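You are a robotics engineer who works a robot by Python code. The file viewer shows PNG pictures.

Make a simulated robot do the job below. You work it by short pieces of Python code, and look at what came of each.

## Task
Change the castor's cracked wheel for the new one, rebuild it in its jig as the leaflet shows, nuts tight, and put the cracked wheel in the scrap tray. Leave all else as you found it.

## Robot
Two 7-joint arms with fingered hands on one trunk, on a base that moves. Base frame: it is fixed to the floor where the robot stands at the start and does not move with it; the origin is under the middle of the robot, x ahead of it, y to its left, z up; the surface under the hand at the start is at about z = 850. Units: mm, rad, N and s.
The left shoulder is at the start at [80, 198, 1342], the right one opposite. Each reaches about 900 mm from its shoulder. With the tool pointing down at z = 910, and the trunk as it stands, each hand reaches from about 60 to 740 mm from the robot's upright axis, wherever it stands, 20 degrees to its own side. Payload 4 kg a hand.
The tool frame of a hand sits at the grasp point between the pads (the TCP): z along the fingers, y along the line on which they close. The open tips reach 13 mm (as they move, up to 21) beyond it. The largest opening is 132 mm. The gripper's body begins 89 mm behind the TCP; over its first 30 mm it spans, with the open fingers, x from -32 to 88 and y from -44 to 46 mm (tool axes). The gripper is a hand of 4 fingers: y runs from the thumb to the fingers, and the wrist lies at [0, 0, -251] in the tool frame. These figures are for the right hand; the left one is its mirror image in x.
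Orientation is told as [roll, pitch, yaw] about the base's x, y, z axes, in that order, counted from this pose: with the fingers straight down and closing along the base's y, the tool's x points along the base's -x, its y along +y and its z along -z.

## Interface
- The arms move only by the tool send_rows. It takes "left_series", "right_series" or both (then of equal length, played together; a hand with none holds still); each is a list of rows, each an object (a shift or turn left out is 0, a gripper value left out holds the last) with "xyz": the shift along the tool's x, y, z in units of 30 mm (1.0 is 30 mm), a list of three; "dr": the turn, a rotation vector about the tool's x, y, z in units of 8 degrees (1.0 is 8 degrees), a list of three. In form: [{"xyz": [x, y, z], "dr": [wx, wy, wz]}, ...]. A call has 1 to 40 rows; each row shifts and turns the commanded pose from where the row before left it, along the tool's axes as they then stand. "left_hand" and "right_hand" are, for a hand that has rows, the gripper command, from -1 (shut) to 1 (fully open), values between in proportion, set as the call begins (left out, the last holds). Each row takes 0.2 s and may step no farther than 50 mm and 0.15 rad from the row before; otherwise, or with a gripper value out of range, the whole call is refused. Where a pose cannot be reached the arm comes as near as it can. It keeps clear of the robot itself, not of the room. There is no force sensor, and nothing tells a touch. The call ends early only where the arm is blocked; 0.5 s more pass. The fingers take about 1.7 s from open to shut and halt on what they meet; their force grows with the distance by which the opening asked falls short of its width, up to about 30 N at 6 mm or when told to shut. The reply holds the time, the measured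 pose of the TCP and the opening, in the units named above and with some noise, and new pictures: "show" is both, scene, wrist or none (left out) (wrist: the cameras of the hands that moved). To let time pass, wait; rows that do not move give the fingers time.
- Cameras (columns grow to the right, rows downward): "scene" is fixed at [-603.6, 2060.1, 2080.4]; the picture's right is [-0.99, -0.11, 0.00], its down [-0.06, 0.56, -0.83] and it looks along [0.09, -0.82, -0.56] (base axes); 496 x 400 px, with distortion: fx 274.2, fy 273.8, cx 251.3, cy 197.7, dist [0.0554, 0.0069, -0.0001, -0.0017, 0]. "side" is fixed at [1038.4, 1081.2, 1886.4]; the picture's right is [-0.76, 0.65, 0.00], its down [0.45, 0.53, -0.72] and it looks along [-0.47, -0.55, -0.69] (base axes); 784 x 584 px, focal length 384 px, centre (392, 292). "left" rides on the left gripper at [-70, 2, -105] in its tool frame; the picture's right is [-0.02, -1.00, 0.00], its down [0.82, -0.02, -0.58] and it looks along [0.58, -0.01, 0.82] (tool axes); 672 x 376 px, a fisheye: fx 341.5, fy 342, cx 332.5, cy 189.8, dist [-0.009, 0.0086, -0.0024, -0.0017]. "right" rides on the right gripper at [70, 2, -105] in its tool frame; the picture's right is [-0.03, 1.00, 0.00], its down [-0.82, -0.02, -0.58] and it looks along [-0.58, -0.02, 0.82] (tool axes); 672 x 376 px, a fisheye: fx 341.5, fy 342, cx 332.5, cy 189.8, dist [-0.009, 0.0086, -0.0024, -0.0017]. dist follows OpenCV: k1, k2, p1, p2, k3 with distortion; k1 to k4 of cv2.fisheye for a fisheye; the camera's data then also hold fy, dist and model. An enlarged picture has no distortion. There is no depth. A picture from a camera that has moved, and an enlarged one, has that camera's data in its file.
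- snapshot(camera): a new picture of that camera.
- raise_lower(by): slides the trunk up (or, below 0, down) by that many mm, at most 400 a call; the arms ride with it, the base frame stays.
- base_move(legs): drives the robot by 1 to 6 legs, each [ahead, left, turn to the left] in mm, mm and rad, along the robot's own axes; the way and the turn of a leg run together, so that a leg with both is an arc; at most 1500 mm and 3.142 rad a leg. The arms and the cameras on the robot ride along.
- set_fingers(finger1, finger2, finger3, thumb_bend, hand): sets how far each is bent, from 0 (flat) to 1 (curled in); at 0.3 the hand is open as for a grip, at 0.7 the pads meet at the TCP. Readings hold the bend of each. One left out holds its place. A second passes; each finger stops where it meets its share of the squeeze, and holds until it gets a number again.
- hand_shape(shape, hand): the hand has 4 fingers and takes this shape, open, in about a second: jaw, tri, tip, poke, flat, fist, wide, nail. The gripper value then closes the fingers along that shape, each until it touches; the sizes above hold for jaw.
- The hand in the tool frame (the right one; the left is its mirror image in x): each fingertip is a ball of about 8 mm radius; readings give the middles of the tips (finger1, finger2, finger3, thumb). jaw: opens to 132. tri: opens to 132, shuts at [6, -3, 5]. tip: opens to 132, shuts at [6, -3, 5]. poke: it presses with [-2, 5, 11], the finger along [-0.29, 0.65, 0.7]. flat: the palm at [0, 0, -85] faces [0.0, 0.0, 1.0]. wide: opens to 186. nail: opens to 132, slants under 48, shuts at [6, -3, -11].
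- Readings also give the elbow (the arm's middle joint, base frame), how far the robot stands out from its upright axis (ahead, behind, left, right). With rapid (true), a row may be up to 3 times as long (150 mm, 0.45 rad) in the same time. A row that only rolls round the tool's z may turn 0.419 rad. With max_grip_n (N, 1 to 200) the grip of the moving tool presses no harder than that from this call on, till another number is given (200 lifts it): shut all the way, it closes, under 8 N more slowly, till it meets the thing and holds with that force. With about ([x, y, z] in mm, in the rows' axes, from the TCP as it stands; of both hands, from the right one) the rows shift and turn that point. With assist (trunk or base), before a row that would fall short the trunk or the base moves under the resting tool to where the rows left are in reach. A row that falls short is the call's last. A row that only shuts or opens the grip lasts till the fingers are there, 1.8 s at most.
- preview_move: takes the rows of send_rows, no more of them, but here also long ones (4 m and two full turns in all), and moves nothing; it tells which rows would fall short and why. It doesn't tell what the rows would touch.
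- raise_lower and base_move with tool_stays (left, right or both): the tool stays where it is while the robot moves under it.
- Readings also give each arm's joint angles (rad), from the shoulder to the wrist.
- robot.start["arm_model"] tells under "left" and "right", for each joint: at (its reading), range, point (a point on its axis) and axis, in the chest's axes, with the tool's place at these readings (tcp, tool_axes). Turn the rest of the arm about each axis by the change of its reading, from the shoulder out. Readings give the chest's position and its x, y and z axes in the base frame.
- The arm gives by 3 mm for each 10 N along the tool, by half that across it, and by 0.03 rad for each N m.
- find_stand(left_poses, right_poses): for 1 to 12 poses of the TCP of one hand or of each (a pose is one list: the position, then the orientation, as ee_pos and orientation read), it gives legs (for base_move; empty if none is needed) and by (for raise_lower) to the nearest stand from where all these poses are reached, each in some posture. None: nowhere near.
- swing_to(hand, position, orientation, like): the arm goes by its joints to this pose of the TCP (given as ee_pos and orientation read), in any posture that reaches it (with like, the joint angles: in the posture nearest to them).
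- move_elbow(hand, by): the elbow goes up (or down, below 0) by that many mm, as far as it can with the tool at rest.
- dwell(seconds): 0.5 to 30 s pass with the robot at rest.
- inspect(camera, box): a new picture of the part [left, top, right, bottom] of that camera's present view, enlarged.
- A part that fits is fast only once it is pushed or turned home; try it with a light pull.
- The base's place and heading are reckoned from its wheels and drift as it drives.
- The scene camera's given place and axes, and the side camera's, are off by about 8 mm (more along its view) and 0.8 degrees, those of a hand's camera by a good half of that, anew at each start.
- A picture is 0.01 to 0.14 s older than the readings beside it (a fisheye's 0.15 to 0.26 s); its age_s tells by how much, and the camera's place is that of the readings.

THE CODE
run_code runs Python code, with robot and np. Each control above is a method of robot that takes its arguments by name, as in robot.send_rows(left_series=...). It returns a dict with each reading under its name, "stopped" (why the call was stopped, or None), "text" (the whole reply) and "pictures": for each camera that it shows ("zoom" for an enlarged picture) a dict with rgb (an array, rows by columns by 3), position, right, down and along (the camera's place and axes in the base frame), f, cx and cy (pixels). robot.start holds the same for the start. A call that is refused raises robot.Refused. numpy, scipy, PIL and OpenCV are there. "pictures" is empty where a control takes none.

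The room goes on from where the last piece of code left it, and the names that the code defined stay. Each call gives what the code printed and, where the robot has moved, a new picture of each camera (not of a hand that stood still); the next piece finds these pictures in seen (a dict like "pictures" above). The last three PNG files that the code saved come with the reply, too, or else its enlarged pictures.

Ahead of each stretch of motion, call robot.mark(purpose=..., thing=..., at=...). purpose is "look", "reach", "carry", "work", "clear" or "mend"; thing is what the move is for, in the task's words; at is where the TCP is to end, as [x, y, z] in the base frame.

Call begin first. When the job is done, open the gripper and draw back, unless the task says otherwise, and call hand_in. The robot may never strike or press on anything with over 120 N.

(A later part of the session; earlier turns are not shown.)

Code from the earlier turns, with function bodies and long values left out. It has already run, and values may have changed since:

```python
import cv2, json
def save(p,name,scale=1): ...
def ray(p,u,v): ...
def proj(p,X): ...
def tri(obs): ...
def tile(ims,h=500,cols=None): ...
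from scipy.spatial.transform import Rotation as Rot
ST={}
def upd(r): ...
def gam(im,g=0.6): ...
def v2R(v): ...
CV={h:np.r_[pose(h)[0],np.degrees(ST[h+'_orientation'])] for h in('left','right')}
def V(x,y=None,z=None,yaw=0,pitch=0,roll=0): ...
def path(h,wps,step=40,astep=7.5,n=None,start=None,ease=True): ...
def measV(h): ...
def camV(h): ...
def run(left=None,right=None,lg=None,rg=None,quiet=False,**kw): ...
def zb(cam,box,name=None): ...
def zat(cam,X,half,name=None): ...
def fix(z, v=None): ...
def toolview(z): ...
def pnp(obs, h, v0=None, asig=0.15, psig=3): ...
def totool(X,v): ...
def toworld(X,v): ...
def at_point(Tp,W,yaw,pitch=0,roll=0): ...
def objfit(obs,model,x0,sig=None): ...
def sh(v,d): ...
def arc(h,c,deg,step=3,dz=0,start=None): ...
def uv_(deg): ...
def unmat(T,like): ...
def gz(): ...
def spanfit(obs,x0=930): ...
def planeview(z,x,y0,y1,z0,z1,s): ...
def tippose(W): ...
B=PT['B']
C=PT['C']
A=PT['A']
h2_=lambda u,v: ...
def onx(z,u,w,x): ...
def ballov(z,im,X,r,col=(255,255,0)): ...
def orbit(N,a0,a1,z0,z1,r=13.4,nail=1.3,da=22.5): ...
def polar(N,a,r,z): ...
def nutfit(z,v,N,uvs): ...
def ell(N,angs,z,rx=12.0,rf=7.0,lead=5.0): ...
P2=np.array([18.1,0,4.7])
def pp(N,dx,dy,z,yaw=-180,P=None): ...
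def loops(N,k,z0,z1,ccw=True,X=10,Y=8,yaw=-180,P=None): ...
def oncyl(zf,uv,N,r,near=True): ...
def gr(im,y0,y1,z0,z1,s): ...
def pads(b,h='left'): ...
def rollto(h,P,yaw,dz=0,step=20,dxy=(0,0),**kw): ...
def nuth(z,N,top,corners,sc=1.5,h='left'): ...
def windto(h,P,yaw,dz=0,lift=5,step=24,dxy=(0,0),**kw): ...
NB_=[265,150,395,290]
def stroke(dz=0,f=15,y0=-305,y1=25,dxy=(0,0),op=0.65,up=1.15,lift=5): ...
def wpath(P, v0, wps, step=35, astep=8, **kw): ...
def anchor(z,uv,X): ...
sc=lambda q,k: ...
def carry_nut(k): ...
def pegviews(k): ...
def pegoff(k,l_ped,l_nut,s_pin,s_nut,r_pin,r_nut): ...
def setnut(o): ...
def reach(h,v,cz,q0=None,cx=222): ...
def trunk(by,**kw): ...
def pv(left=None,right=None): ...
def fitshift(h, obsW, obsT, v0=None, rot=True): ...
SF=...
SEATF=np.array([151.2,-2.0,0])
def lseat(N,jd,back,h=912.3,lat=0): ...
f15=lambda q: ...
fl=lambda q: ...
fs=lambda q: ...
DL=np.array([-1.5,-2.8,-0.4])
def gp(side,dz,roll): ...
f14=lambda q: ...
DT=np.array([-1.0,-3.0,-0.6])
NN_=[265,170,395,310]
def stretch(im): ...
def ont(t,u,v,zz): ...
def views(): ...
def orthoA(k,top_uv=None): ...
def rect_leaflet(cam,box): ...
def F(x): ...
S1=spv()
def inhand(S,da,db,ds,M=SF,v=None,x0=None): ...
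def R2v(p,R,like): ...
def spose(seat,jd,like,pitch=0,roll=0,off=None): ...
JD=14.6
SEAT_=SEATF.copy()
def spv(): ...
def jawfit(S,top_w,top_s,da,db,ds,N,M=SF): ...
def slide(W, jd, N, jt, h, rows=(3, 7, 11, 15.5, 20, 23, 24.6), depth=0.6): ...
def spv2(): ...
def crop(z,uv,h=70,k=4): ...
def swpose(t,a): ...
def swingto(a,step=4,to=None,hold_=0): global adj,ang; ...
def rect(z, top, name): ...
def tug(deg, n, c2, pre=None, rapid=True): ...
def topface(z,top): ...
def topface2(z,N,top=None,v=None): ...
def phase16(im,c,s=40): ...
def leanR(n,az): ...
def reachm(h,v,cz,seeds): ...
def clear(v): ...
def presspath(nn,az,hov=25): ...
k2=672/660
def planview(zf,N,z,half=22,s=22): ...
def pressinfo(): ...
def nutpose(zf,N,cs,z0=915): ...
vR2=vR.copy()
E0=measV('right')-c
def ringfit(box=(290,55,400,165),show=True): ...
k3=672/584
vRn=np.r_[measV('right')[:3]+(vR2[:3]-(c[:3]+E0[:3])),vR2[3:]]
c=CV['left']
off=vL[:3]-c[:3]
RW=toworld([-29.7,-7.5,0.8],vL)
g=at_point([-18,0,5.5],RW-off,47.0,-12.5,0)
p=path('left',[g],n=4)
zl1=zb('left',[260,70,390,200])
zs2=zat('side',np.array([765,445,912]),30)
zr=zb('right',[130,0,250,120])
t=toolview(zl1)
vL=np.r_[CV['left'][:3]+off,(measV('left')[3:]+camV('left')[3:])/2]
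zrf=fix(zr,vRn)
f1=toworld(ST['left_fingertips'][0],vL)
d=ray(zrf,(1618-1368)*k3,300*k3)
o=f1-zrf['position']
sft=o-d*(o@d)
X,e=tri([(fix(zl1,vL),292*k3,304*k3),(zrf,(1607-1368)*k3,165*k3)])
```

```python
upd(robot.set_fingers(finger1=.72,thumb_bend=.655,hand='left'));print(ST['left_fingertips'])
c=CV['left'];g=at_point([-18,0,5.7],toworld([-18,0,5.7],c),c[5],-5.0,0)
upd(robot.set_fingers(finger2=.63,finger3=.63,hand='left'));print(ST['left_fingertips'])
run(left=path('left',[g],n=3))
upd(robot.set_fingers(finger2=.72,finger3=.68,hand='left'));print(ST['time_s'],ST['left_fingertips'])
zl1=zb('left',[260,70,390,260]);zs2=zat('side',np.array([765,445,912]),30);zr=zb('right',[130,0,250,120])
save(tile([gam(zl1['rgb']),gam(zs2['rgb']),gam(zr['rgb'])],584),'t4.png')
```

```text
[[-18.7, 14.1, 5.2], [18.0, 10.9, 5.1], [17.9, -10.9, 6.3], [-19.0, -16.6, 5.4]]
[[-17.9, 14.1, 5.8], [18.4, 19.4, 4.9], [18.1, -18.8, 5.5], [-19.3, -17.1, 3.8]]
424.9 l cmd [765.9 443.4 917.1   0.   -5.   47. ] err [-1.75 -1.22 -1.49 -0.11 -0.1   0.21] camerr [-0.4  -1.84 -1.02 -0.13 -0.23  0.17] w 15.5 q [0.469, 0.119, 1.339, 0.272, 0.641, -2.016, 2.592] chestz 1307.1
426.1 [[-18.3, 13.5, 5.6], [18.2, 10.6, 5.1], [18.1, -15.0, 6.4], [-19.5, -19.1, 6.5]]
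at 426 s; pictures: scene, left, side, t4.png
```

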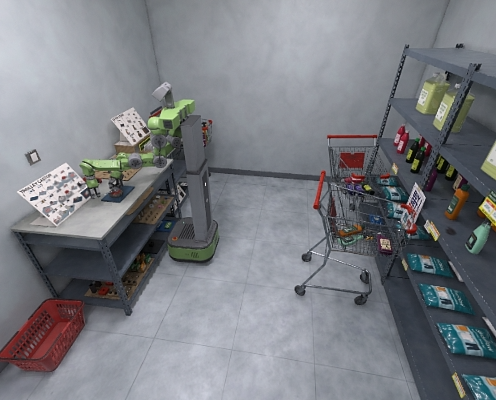

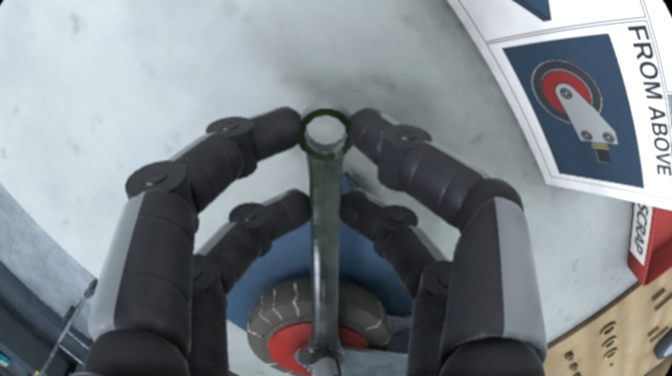

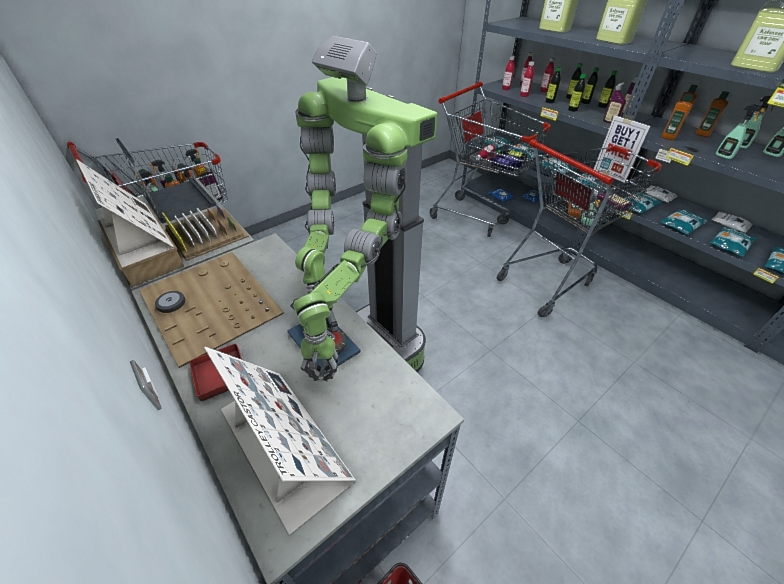

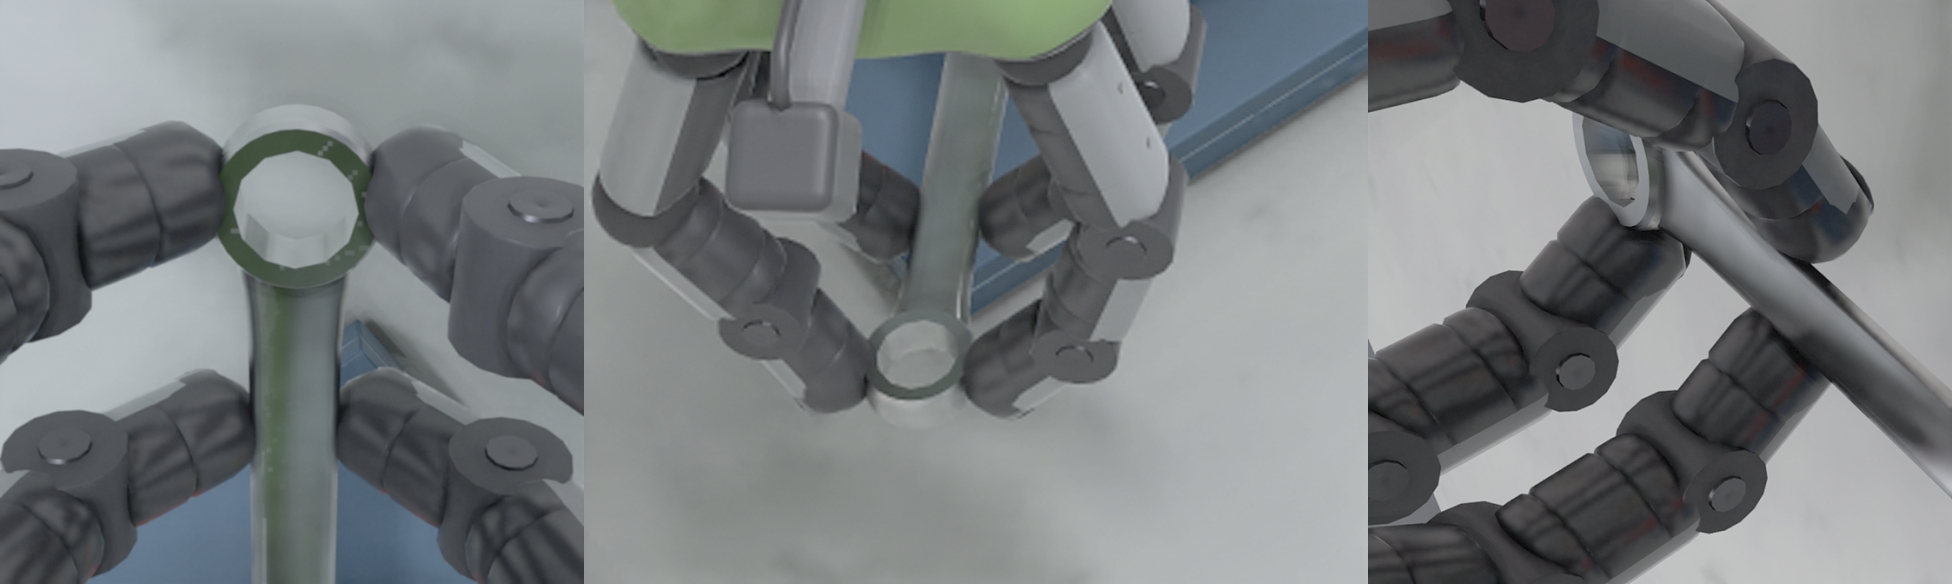

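```python
c=CV['right'];hv2=V(664.1,336.8,951,c[5],c[4],c[3])
pr=[sh(c,[0,0,4]),sh(c,[-2,-1,12]),sh(c,[-10,-4,22]),hv2,hv2,hv2]
cl=CV['left'];pl=[cl]*3+[sh(cl,[0,0,1.5])]*3
robot.mark(purpose='clear',thing='spanner',at=list(hv2[:3]))
run(left=pl,right=pr)
def rviews():
    ZZ={nm:zat('right',N,9) for nm,N in (('B',B),('C',C))};ZZ['A']=zat('right',A+[5,3,-4],13);return ZZ
ZZ=rviews();s=(zb('left',[270,80,370,180]),zb('left',[285,311,365,376]))
save(tile([gam(ZZ[n]['rgb']) for n in 'ABC'],660),'t3.png');save(tile([gam(s[0]['rgb']),gam(s[1]['rgb'])],672),'zl.png')
```

```text
427.5 l cmd [765.9 443.4 918.6   0.   -5.   47. ] err [-3.05 -1.42  0.41 -0.11 -0.1   0.21] camerr [-1.22 -3.14 -1.61 -0.09 -0.12  0.  ] w 15.4 q [0.471, 0.117, 1.344, 0.272, 0.642, -2.019, 2.594] chestz 1306.5
427.5 r cmd [664.1 336.8 951.  -36.4   5.7 164.7] err [-2.9   2.7   2.7  -0.15  0.1  -0.06] camerr [-2.48  1.69  3.01 -0.25  0.15 -0.25] w 0.0 q [-0.925, 0.276, 0.62, 1.084, 2.812, 1.607, -0.878] chestz 1306.5
at 428 s; pictures: scene, right, side, t3.png, zl.png
```

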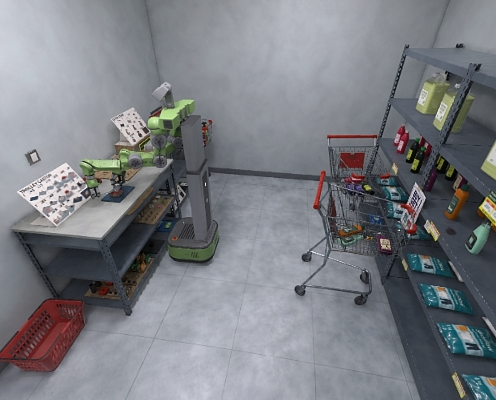

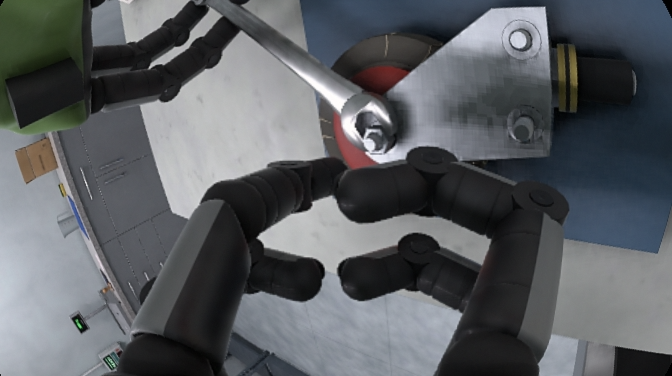

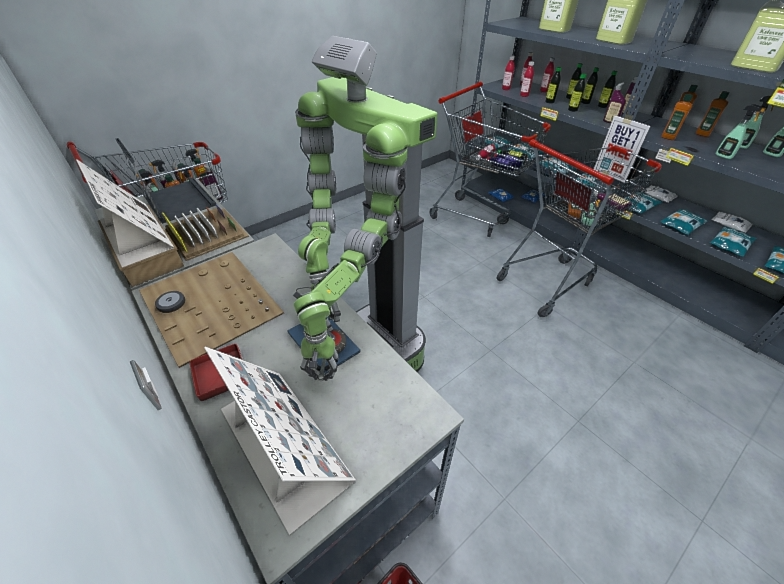

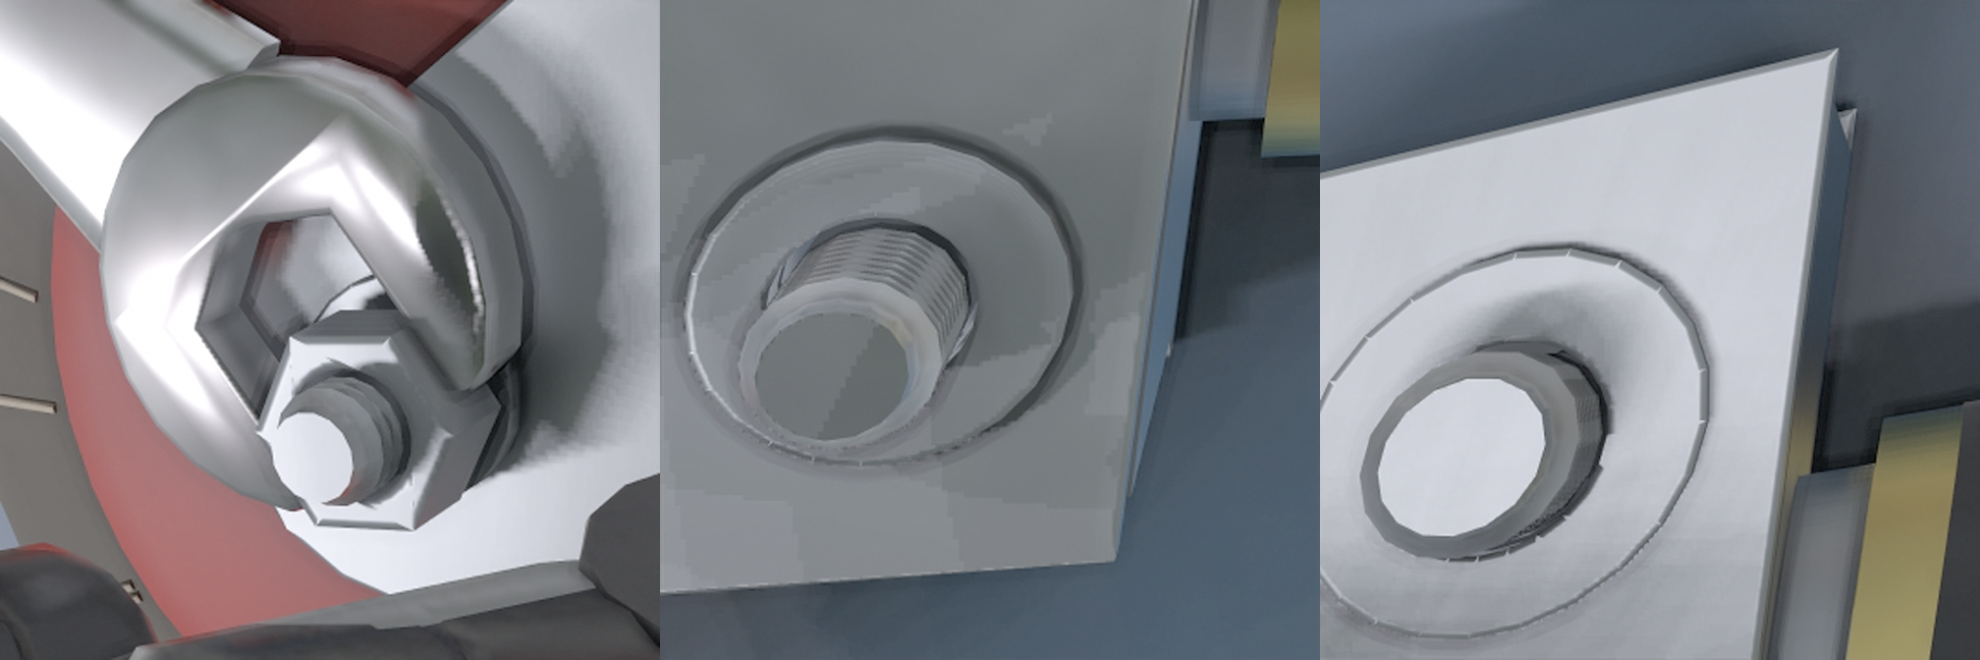

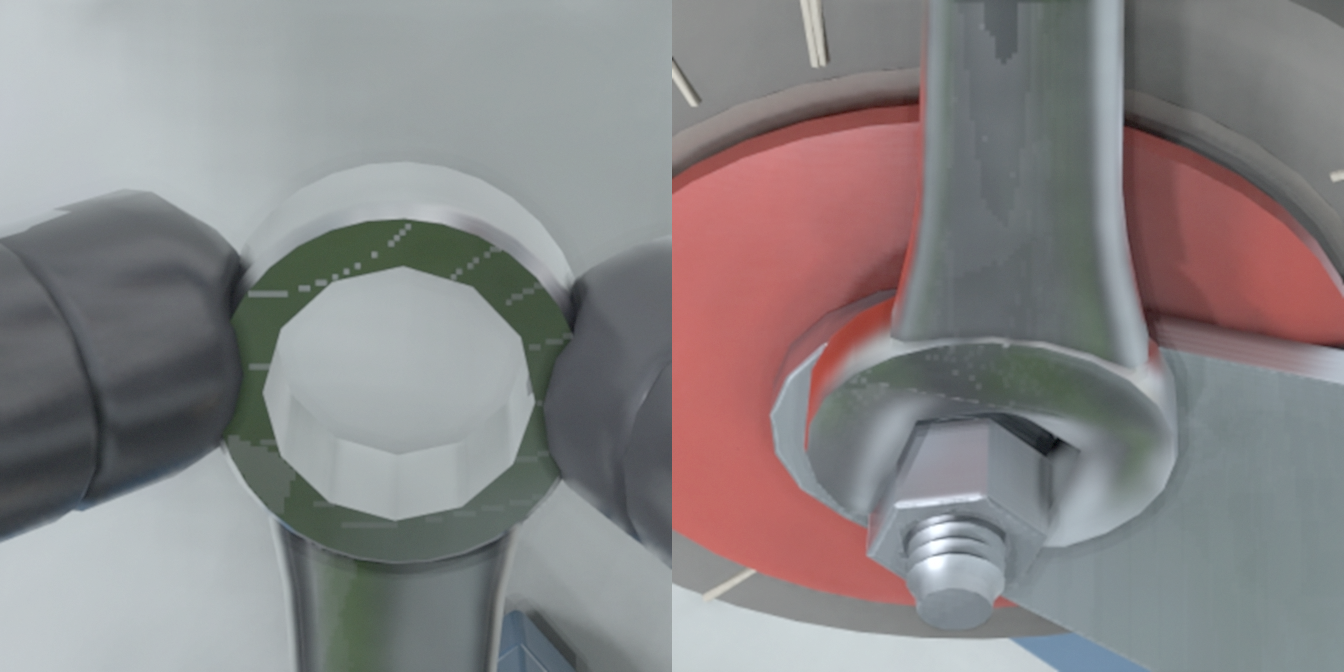

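```python
tops={'A':(312*k2,457*k2),'B':((832-660)*k2,376*k2),'C':((1462-1320)*k2,457*k2)}
vR=pnp([(ZZ[n],{n:tops[n]}) for n in 'ABC'],'right')
def leftpose(z,top,N):
    v=np.r_[CV['left'][:3]+DL,(measV('left')[3:]+camV('left')[3:])/2]
    b=fix(z,v);d=ray(b,*top);o=N-b['position'];sft=o-d*(o@d);v[:3]+=sft;print(' hand shift',sft.round(1));return v
vr=leftpose(s[1],(954-672,608),A)
x=objfit([(fix(ZZ['A'],vR),{'tipA':(470*k2,389*k2),'cA':(331*k2,210*k2),'cB':(197*k2,327*k2)}),(fix(s[0],vr),{'ring':(399,392)}),(fix(s[1],vr),{'cA':(1080-672,447),'cB':(917-672,420)})],SF,[775,452,913,0,0,227])
Rs=Rot.from_euler('xyz',x[3:],degrees=True).as_matrix();W=x[:3]+Rs@SEATF;jd=x[5]-JD;d=W-A
rT=totool(x[:3],vr);RT=v2R(vr).T@Rs
print('seat',W,'jd',jd,'along',d@uv_(210),'lat',d@uv_(300),'ringT',rT)
zf=fix(ZZ['A'],vR);print('bolt',phase16(topface2(zf,A,tops['A']),(240,240)),nutpose(zf,A,[np.array(q)*k2 for q in ((291,336),(391,338),(453,437),(416,528),(317,526),(259,433))]))
print(tri([(zf,331*k2,210*k2),(fix(s[1],vr),1080-672,447)]))
```

```text
pnp [660.45 339.21 953.05 -36.57   5.86 164.29] d [-3.65  2.41  2.05 -0.16  0.12 -0.44] res 0.195
 hand shift [-1.2  1.2 -0.1]
obj [777.18 453.25 913.64   0.28   1.49 227.26] res 1.8
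seat [673.13 343.6  909.69] jd 212.6591954906159 along -7.830945551017537 lat -0.25217244237980774 ringT [-17.43  -2.47   6.01]
bolt (np.float64(0.4), np.float64(9.5), array([239., 238.])) (np.float64(914.97), np.float64(29.0), np.float64(6.8))
(array([680.28, 340.03, 912.73]), [np.float64(0.0183242508256165), np.float64(0.01832425082537296)])
at 428 s; pictures: none, as the robot has not moved
```

```python
c=CV['left']
p=[sh(c,[0,0,3.0])]+slide(W+[0,0,3.0],jd,A,210.5,912.7,rows=(1.5,4,6.5,8.4),depth=0.6)
p=[p[0]]+[sh(q,[0,0,3.0]) for q in p[1:]];print(np.array(p).round(1))
robot.mark(purpose='work',thing='axle nut',at=list(p[-1][:3]))
run(left=p+[p[-1]]);print(ST['left_fingertips'])
def look2():
    a=zat('right',A+[3,2,-4],13);s=(zb('left',[270,80,370,180]),zb('left',[285,311,365,376]))
    save(tile([gam(a['rgb']),gam(s[0]['rgb']),gam(s[1]['rgb'])],660),'t3.png');return a,s
za,s=look2()
```

```text
[[765.9 443.4 921.6   0.   -5.   47. ]
 [766.4 440.9 921.6   0.   -5.   45.9]
 [766.1 437.8 921.6   0.   -5.   44.8]
 [764.  436.5 921.6   0.   -5.   44.8]
 [762.3 435.5 921.6   0.   -5.   44.8]]
428.9 l cmd [762.3 435.5 921.6   0.   -5.   44.8] err [-4.42 -1.42 -0.09 -0.17 -0.04  0.14] camerr [-0.67 -1.42 -1.63 -0.12 -0.23  0.17] w 15.3 q [0.461, 0.079, 1.384, 0.283, 0.653, -2.035, 2.576] chestz 1306.5
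[[-18.3, 13.8, 5.8], [18.2, 10.6, 5.1], [18.2, -14.2, 5.8], [-18.8, -16.4, 5.7]]
at 429 s; pictures: scene, left, side, t3.png
```

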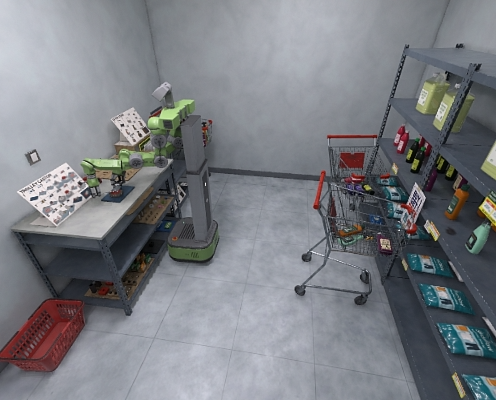

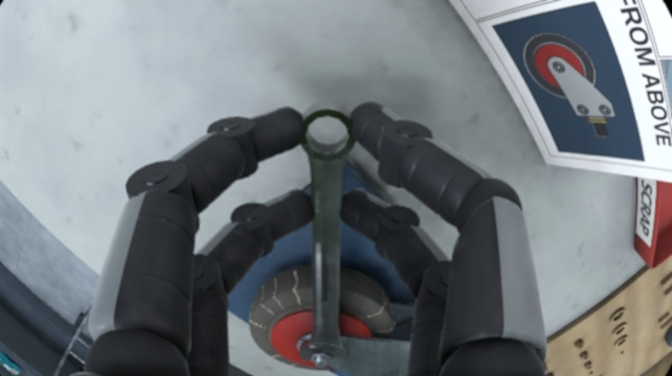

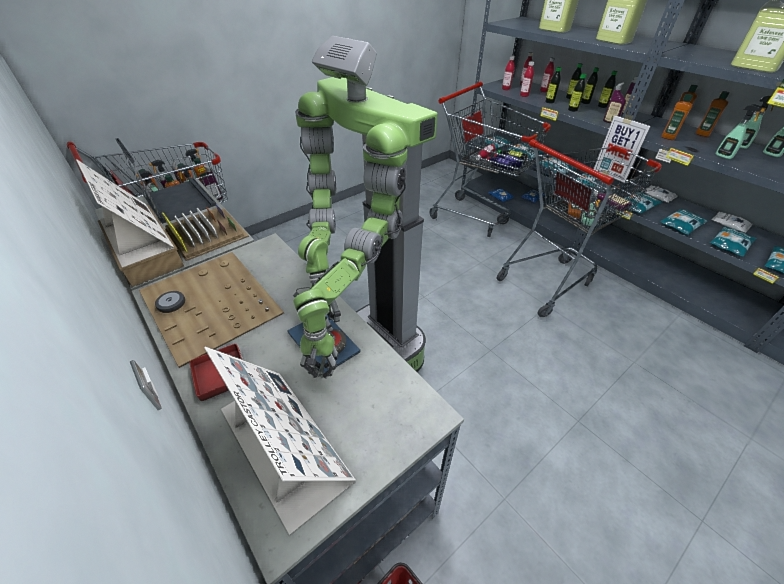

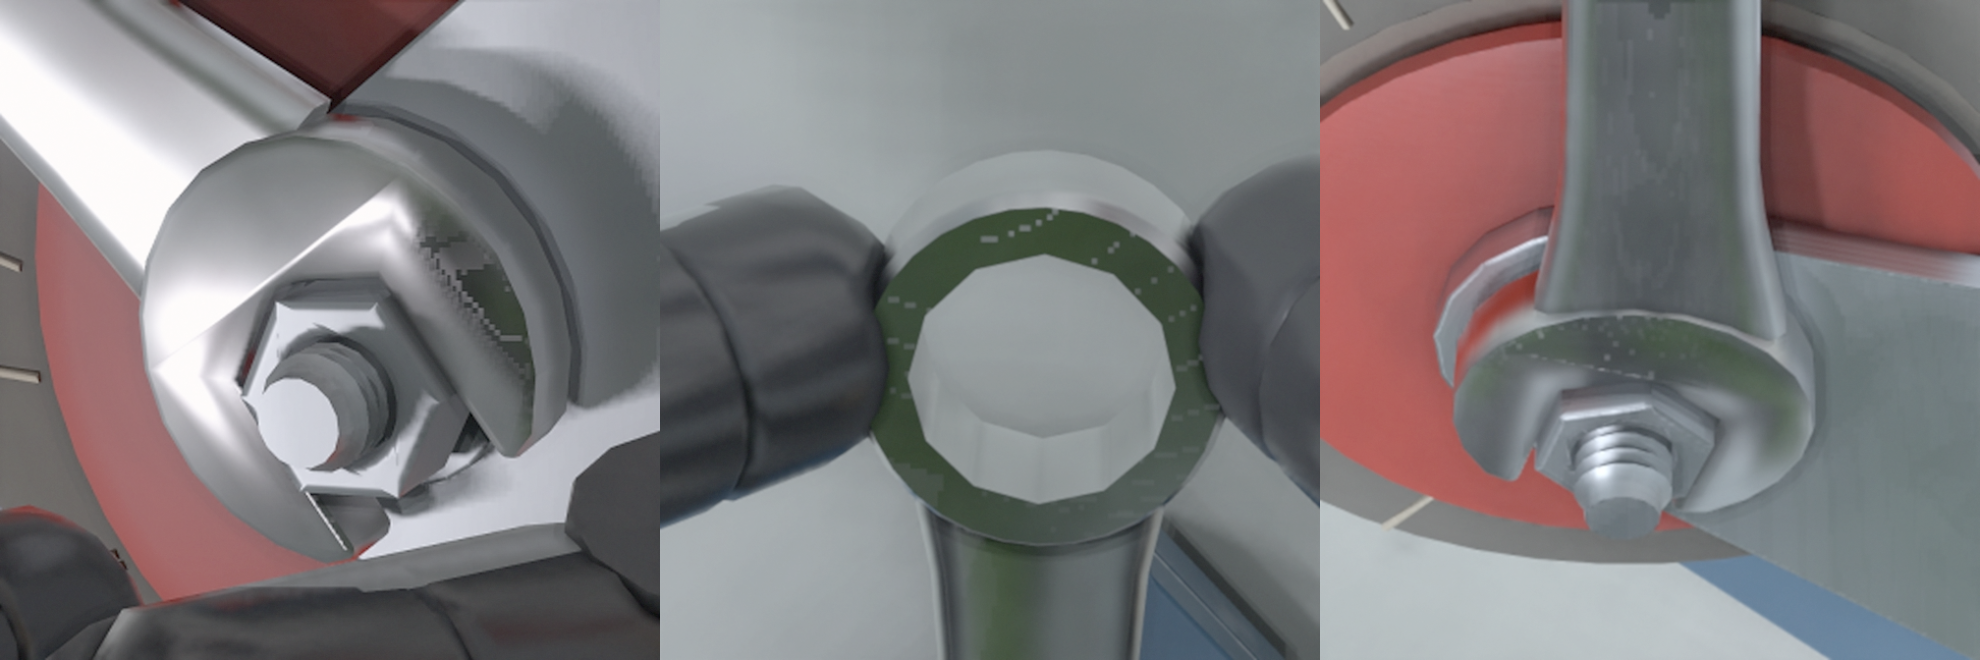

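```python
cen3=A+[2.7,1.6,0];p=arc('left',cen3,27,5.4);pv(left=p)
robot.mark(purpose='work',thing='axle nut',at=list(p[-1][:3]))
run(left=p+[p[-1]]);print(ST['left_fingertips'])
za,s=look2()
```

```text
every row is in reach
430.3 l cmd [709.3 467.5 921.6   0.   -5.   71.8] err [-2.19 -2.81 -2.89 -0.23  0.02  0.24] camerr [-1.39 -2.72 -2.35 -0.21 -0.06  0.37] w 15.3 q [0.553, -0.073, 1.496, 0.342, 0.656, -2.091, 2.983] chestz 1304.4
[[-18.3, 13.8, 5.8], [18.2, 10.6, 5.1], [18.2, -14.2, 5.8], [-18.8, -16.4, 5.7]]
at 430 s; pictures: scene, left, side, t3.png
```

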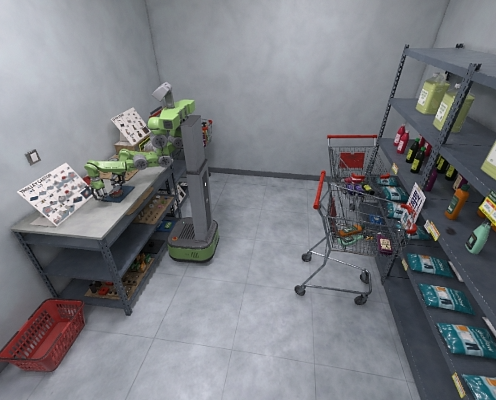

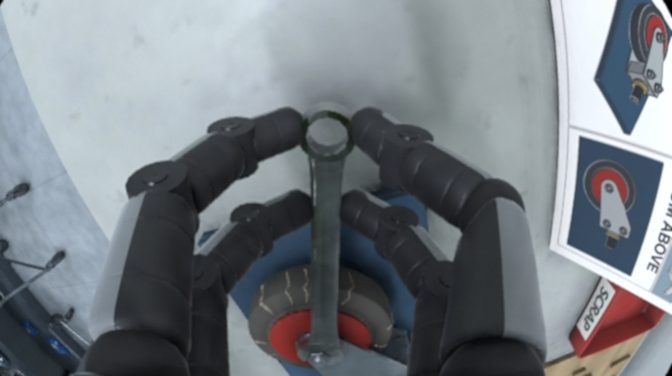

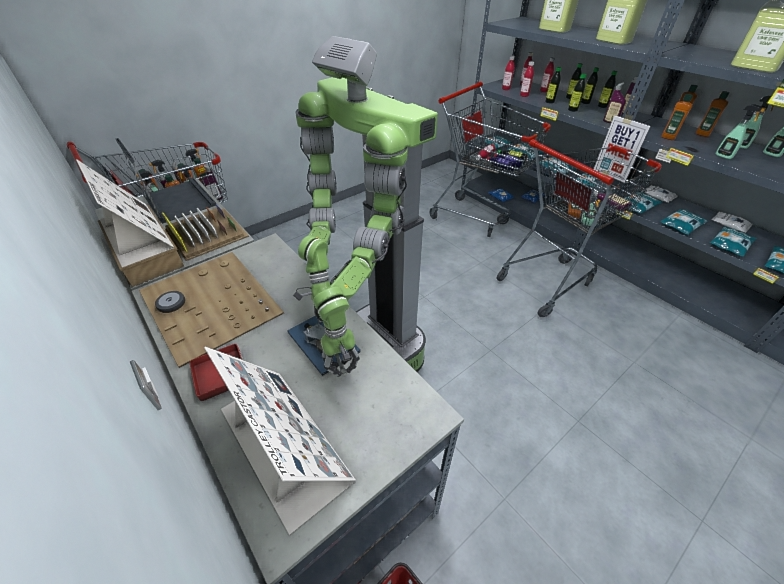

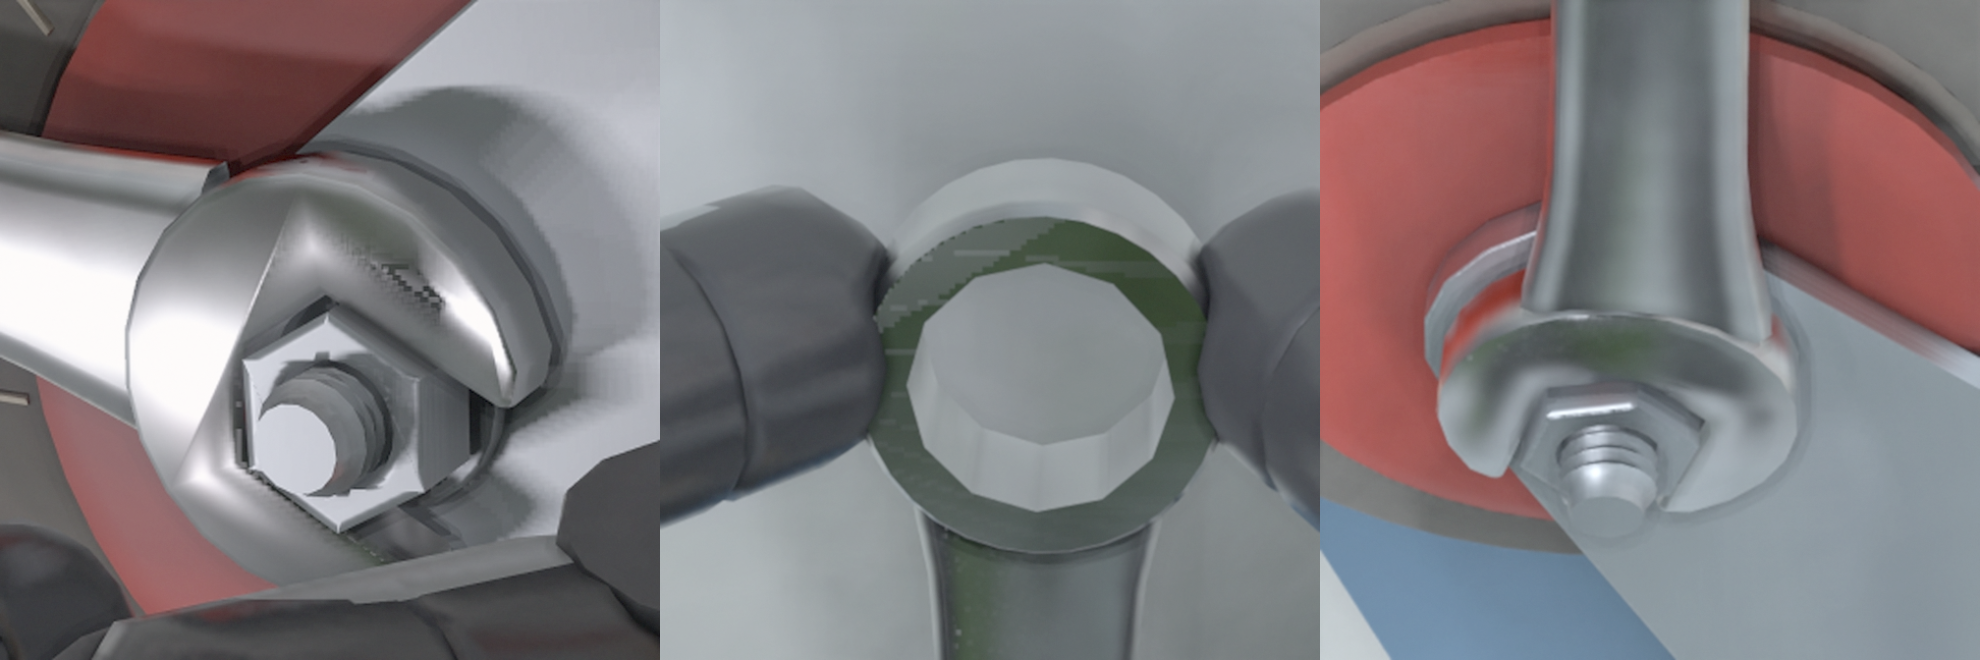

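```python
zf=fix(za,vR);tp=(296*k2,450*k2);d=ray(zf,*tp);o=A-zf['position'];zf['position']=zf['position']+o-d*(o@d)
print('bolt',phase16(topface2(zf,A,tp),(240,240)),nutpose(zf,A,[np.array(q)*k2 for q in ((329,311),(419,379),(424,491),(338,531),(249,466),(245,360))]))
```

```text
bolt (np.float64(0.38), np.float64(9.0), array([243., 233.])) (np.float64(915.23), np.float64(53.4), np.float64(4.5))
at 430 s; pictures: none, as the robot has not moved
```

```python
z1=zat('side',np.array([1005,-238,880]),60);z2=zb('side',[135,245,290,372])
save(gam(z1['rgb']),'a.png');save(gam(z2['rgb']),'b.png')
VW2=[]
for k_,v_ in views():
    try:
        X=np.array([1005,-238,885]);d=X-v_['position']
        if d@v_['along']<=0: continue
        u=proj(v_,X);H,W_=v_['rgb'].shape[:2];s_=v_['f']/np.linalg.norm(d)
        if 0<u[0]<W_ and 0<u[1]<H and s_>2: print(k_,np.round(u),round(s_,1));VW2.append((k_,v_))
    except Exception as e: pass
```

```text
z1 [382. 280.] 3.7
r1 [ 70. 531.] 2.3
OBS[6][0] [ 70. 531.] 2.3
s8 [ 46. 198.] 3.0
at 430 s; pictures: a.png, b.png
```

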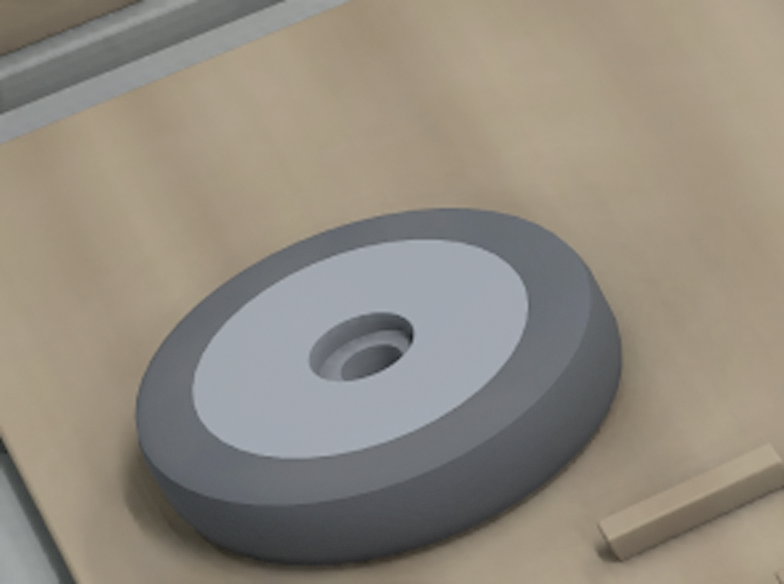

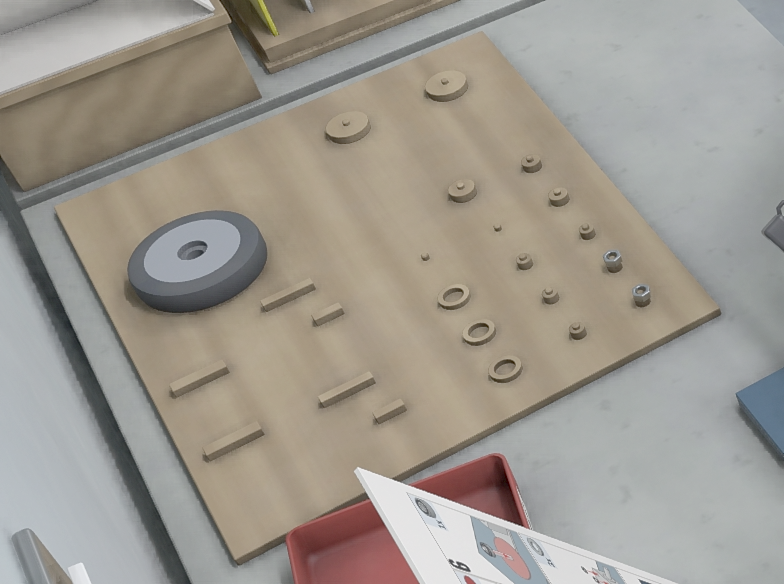

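```python
c=CV['left']
p0=arc('left',cen3,-2,9);b=p0[-1];u=uv_(56)
p0+=[sh(b,u*4+[0,0,.6]),sh(b,u*10+[0,0,1]),sh(b,u*18+[0,0,3])]
# rest line: 80 mm from the axle, ring 62 mm beyond the jig's edge
HYr=135.0;foot=A+80*uv_(45);tt=(752-foot[0])/np.cos(np.radians(-45));RREST=foot+(tt+62)*uv_(-45);RREST[2]=868.1;print(RREST)
rest=spose(RREST+Rot.from_euler('z',HYr,degrees=True).as_matrix()@SEAT_,HYr-JD,c,off=np.array([-1.6,-2.2,-.8]));print(rest)
p1=path('left',[sh(V(735,492,936,66,-4.5),[0,0,0]),V(790,440,935,15,-4),V(rest[0]+6,rest[1]+14,912,rest[5]+6,rest[4],rest[3]),sh(rest,[0,0,7])],start=p0[-1],step=35,astep=7.5)
pl=p0+p1
cr=CV['right'];wait=V(700,-300,990,60)
pr=path('right',[sh(cr,[-8,-40,14]),V(660,120,978,cr[5]-10,cr[4],cr[3]),V(705,-130,988,105,2,-16),wait],n=len(pl)-3);pr+=[pr[-1]]*3
print(len(pl),min((toworld([130,0,0],v)[2],i) for i,v in enumerate(pl[4:-5])))
if pv(left=pl,right=pr):
    robot.mark(purpose='carry',thing='spanner',at=list(rest[:3]))
    run(left=pl+[pl[-1]],right=pr+[pr[-1]]);print(ST['left_fingertips'])
    zl=zb('left',[200,70,440,376]);zs2=zat('side',np.array([750,390,870]),95);save(gam(zl['rgb']),'zl.png');save(gam(zs2['rgb']),'t.png')
```

```text
[795.84 323.24 868.1 ]
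[786.65 339.77 873.8    0.18  -3.62 -45.17]
21 (np.float64(920.9592954117164), 11)
every row is in reach
435.5 l cmd [786.6 339.8 880.8   0.2  -3.6 -45.2] err [-0.85 -2.87  0.4  -0.12 -0.17  0.37] camerr [-0.71 -3.24 -0.53 -0.06 -0.2   0.36] w 15.3 q [0.309, 0.099, 1.079, 0.581, 0.798, -2.138, 1.23] chestz 1309.6
435.5 r cmd [ 700. -300.  990.   -0.    0.   60.] err [-6.7   0.    1.8  -0.06 -0.34 -0.13] camerr [-6.28  1.06  3.41 -0.07 -0.25 -0.15] w 0.0 q [0.258, -0.319, 1.566, 0.822, 1.834, 2.88, -1.045] chestz 1309.6
[[-18.3, 13.8, 5.8], [17.9, 10.6, 4.9], [18.2, -14.2, 5.8], [-19.5, -16.5, 5.3]]
at 436 s; pictures: scene, right, left, side, zl.png, t.png
```

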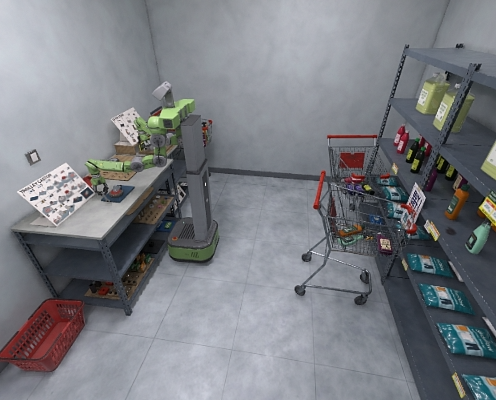

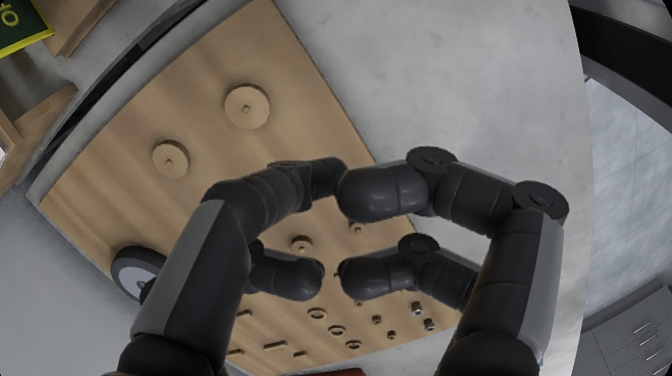

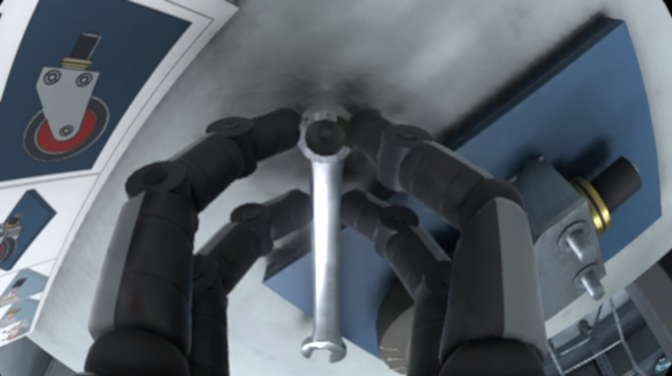

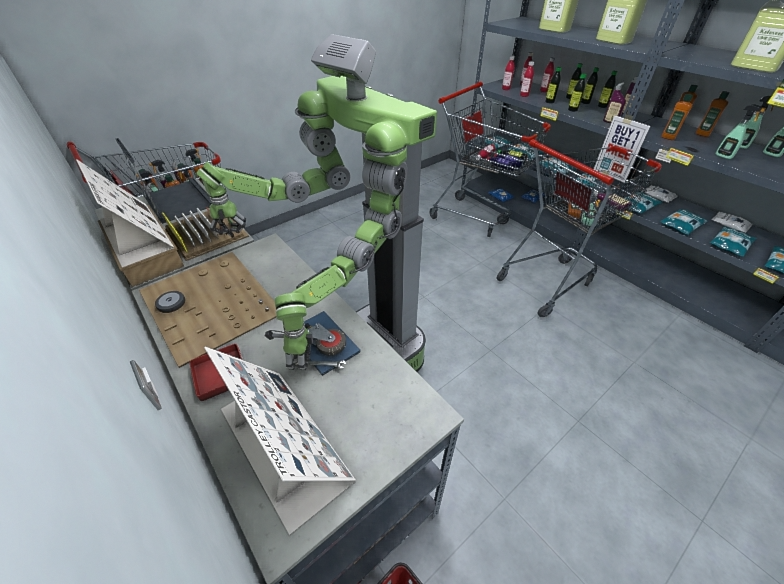

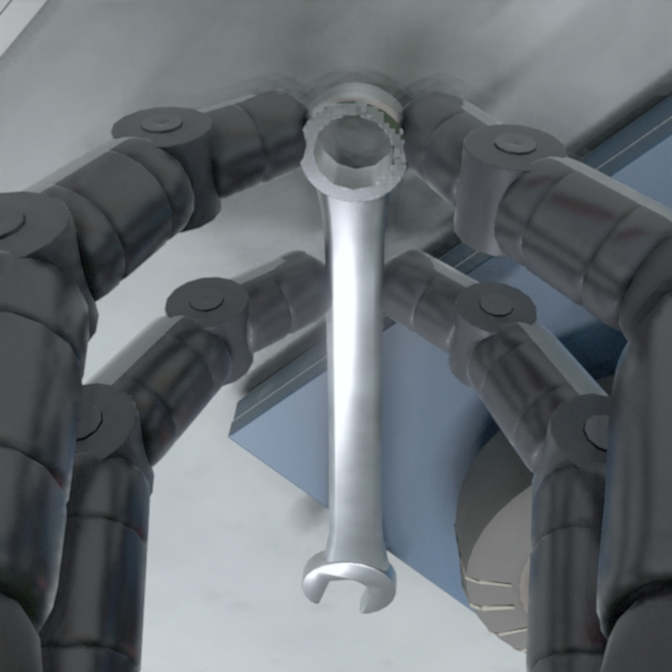

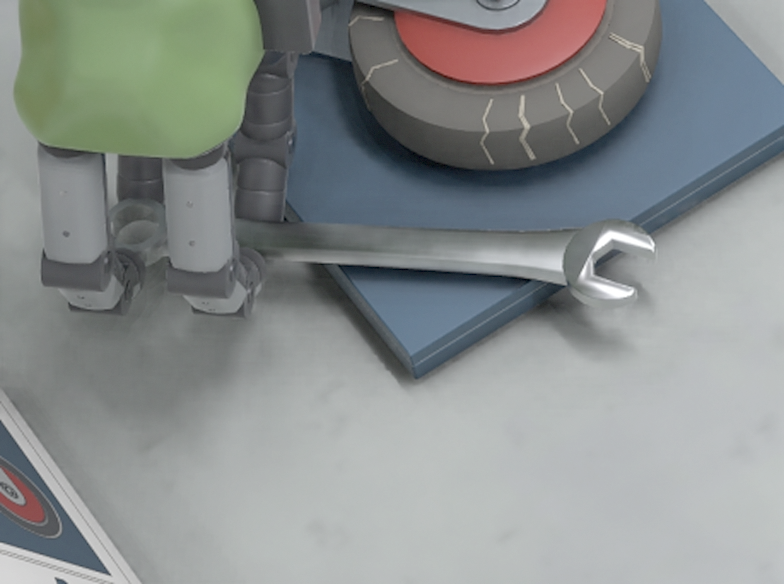

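```python
c=CV['left'];o=uv_(-45)*5
REST=sh(c,o+[0,0,-8.0])
run(left=[sh(c,o*.6+[0,0,-3]),sh(c,o+[0,0,-6]),REST,REST])
robot.mark(purpose='clear',thing='spanner',at=list(REST[:3]+[0,0,50]))
upd(robot.set_fingers(finger1=.6,finger2=.645,finger3=.645,thumb_bend=.6,hand='left'));print(ST['left_fingertips'])
zl=zb('left',[200,70,440,376]);zs2=zat('side',np.array([750,390,870]),95);save(tile([gam(zl['rgb']),gam(zs2['rgb'])],584),'t.png');RESTV=(zl,zs2)
print(P2,DT,NB_,NN_)
```

```text
436.5 l cmd [790.2 336.2 872.8   0.2  -3.6 -45.2] err [-2.88 -2.74  0.2  -0.06  0.01  0.37] camerr [-2.94 -2.67 -0.59 -0.2  -0.07  0.42] w 15.4 q [0.302, 0.11, 1.052, 0.578, 0.78, -2.112, 1.222] chestz 1309.6
[[-18.1, 23.0, 5.3], [17.6, 17.2, 5.0], [18.3, -17.5, 6.1], [-18.8, -25.0, 5.1]]
[18.1  0.   4.7] [-1.  -3.  -0.6] [265, 150, 395, 290] [265, 170, 395, 310]
at 437 s; pictures: scene, left, side, t.png
```

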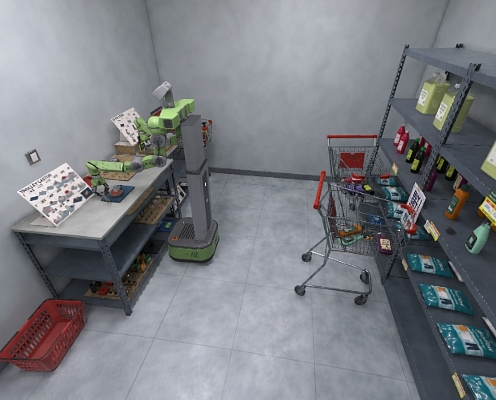

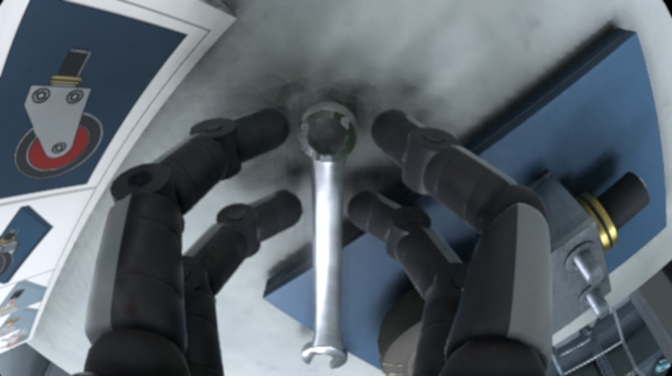

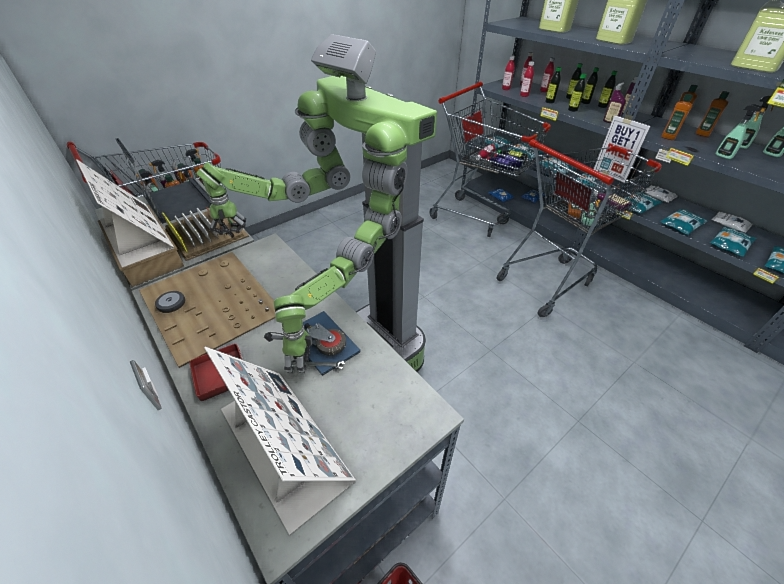

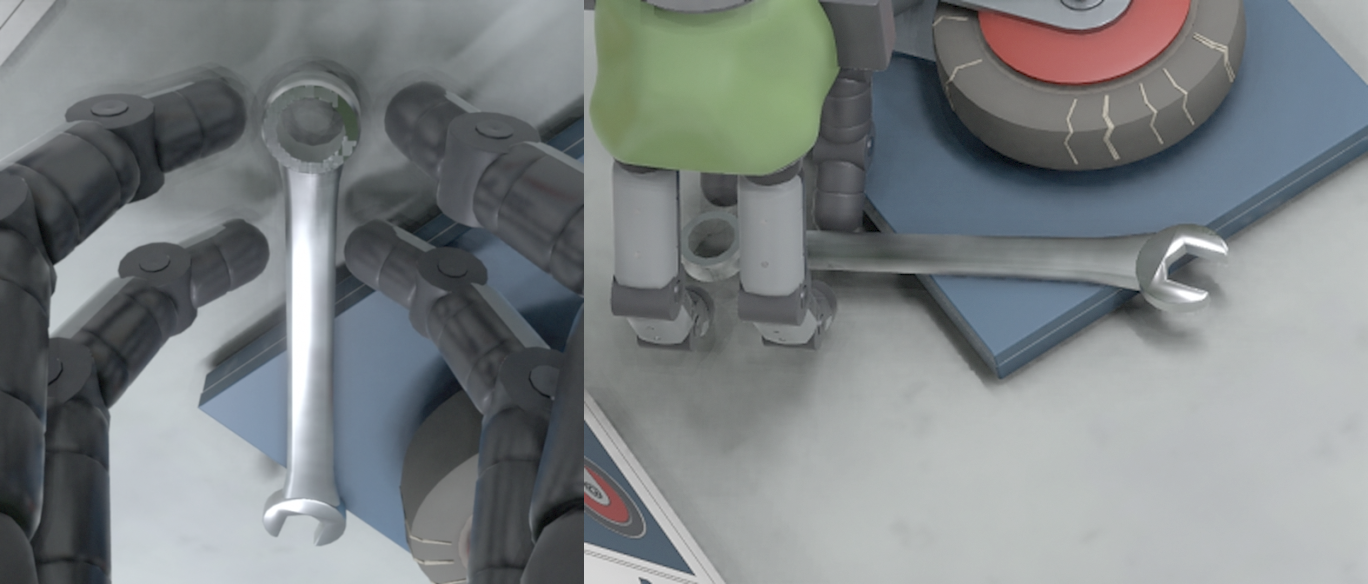

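```python
c=CV['left']
run(left=[sh(c,[1,1,7]),sh(c,[1,1,20]),sh(c,[-3,1,42])],quiet=True)
upd(robot.set_fingers(finger1=0,finger2=.645,finger3=.645,thumb_bend=0,hand='left'))
G=np.r_[A[:2],917.7]-DT;w0=toworld(P2,CV['left'])
p=wpath(P2,CV['left'],[V(745,350,945,-110),V(690,344,943,-220),V(G[0],G[1],932,-306.6)],step=40,astep=22)
p+=[sh(p[-1],[0,0,-7]),sh(p[-1],[0,0,G[2]-932])]
robot.mark(purpose='reach',thing='axle nut',at=list(p[-1][:3]))
if pv(left=wpath(P2,CV['left'],[V(745,350,945,-110),V(690,344,943,-220),V(G[0],G[1],932,-306.6)],step=40,astep=8.4)):
    run(left=p+[p[-1]],rapid=True,max_grip_n=22);print(ST['left_fingertips'])
    z=zb('left',NB_);save(cv2.resize(gam(z['rgb']),None,fx=1.5,fy=1.5,interpolation=cv2.INTER_CUBIC),'zl.png')
```

```text
every row is in reach
443.1 l cmd [ 678.3  357.   923.     0.     0.  -306.6] err [-2.67 -3.5  -1.2  -0.29 -0.23  0.34] camerr [ 0.6  -1.94 -1.72 -0.33 -0.36  0.32] w 191.5 q [0.398, -0.187, 1.007, 1.241, 1.274, -2.834, -2.899] chestz 1316.2
[[-18.2, 103.2, -12.6], [17.6, 17.2, 5.0], [18.3, -17.5, 6.1], [-18.3, -103.3, -13.0]]
at 443 s; pictures: scene, left, side, zl.png
```

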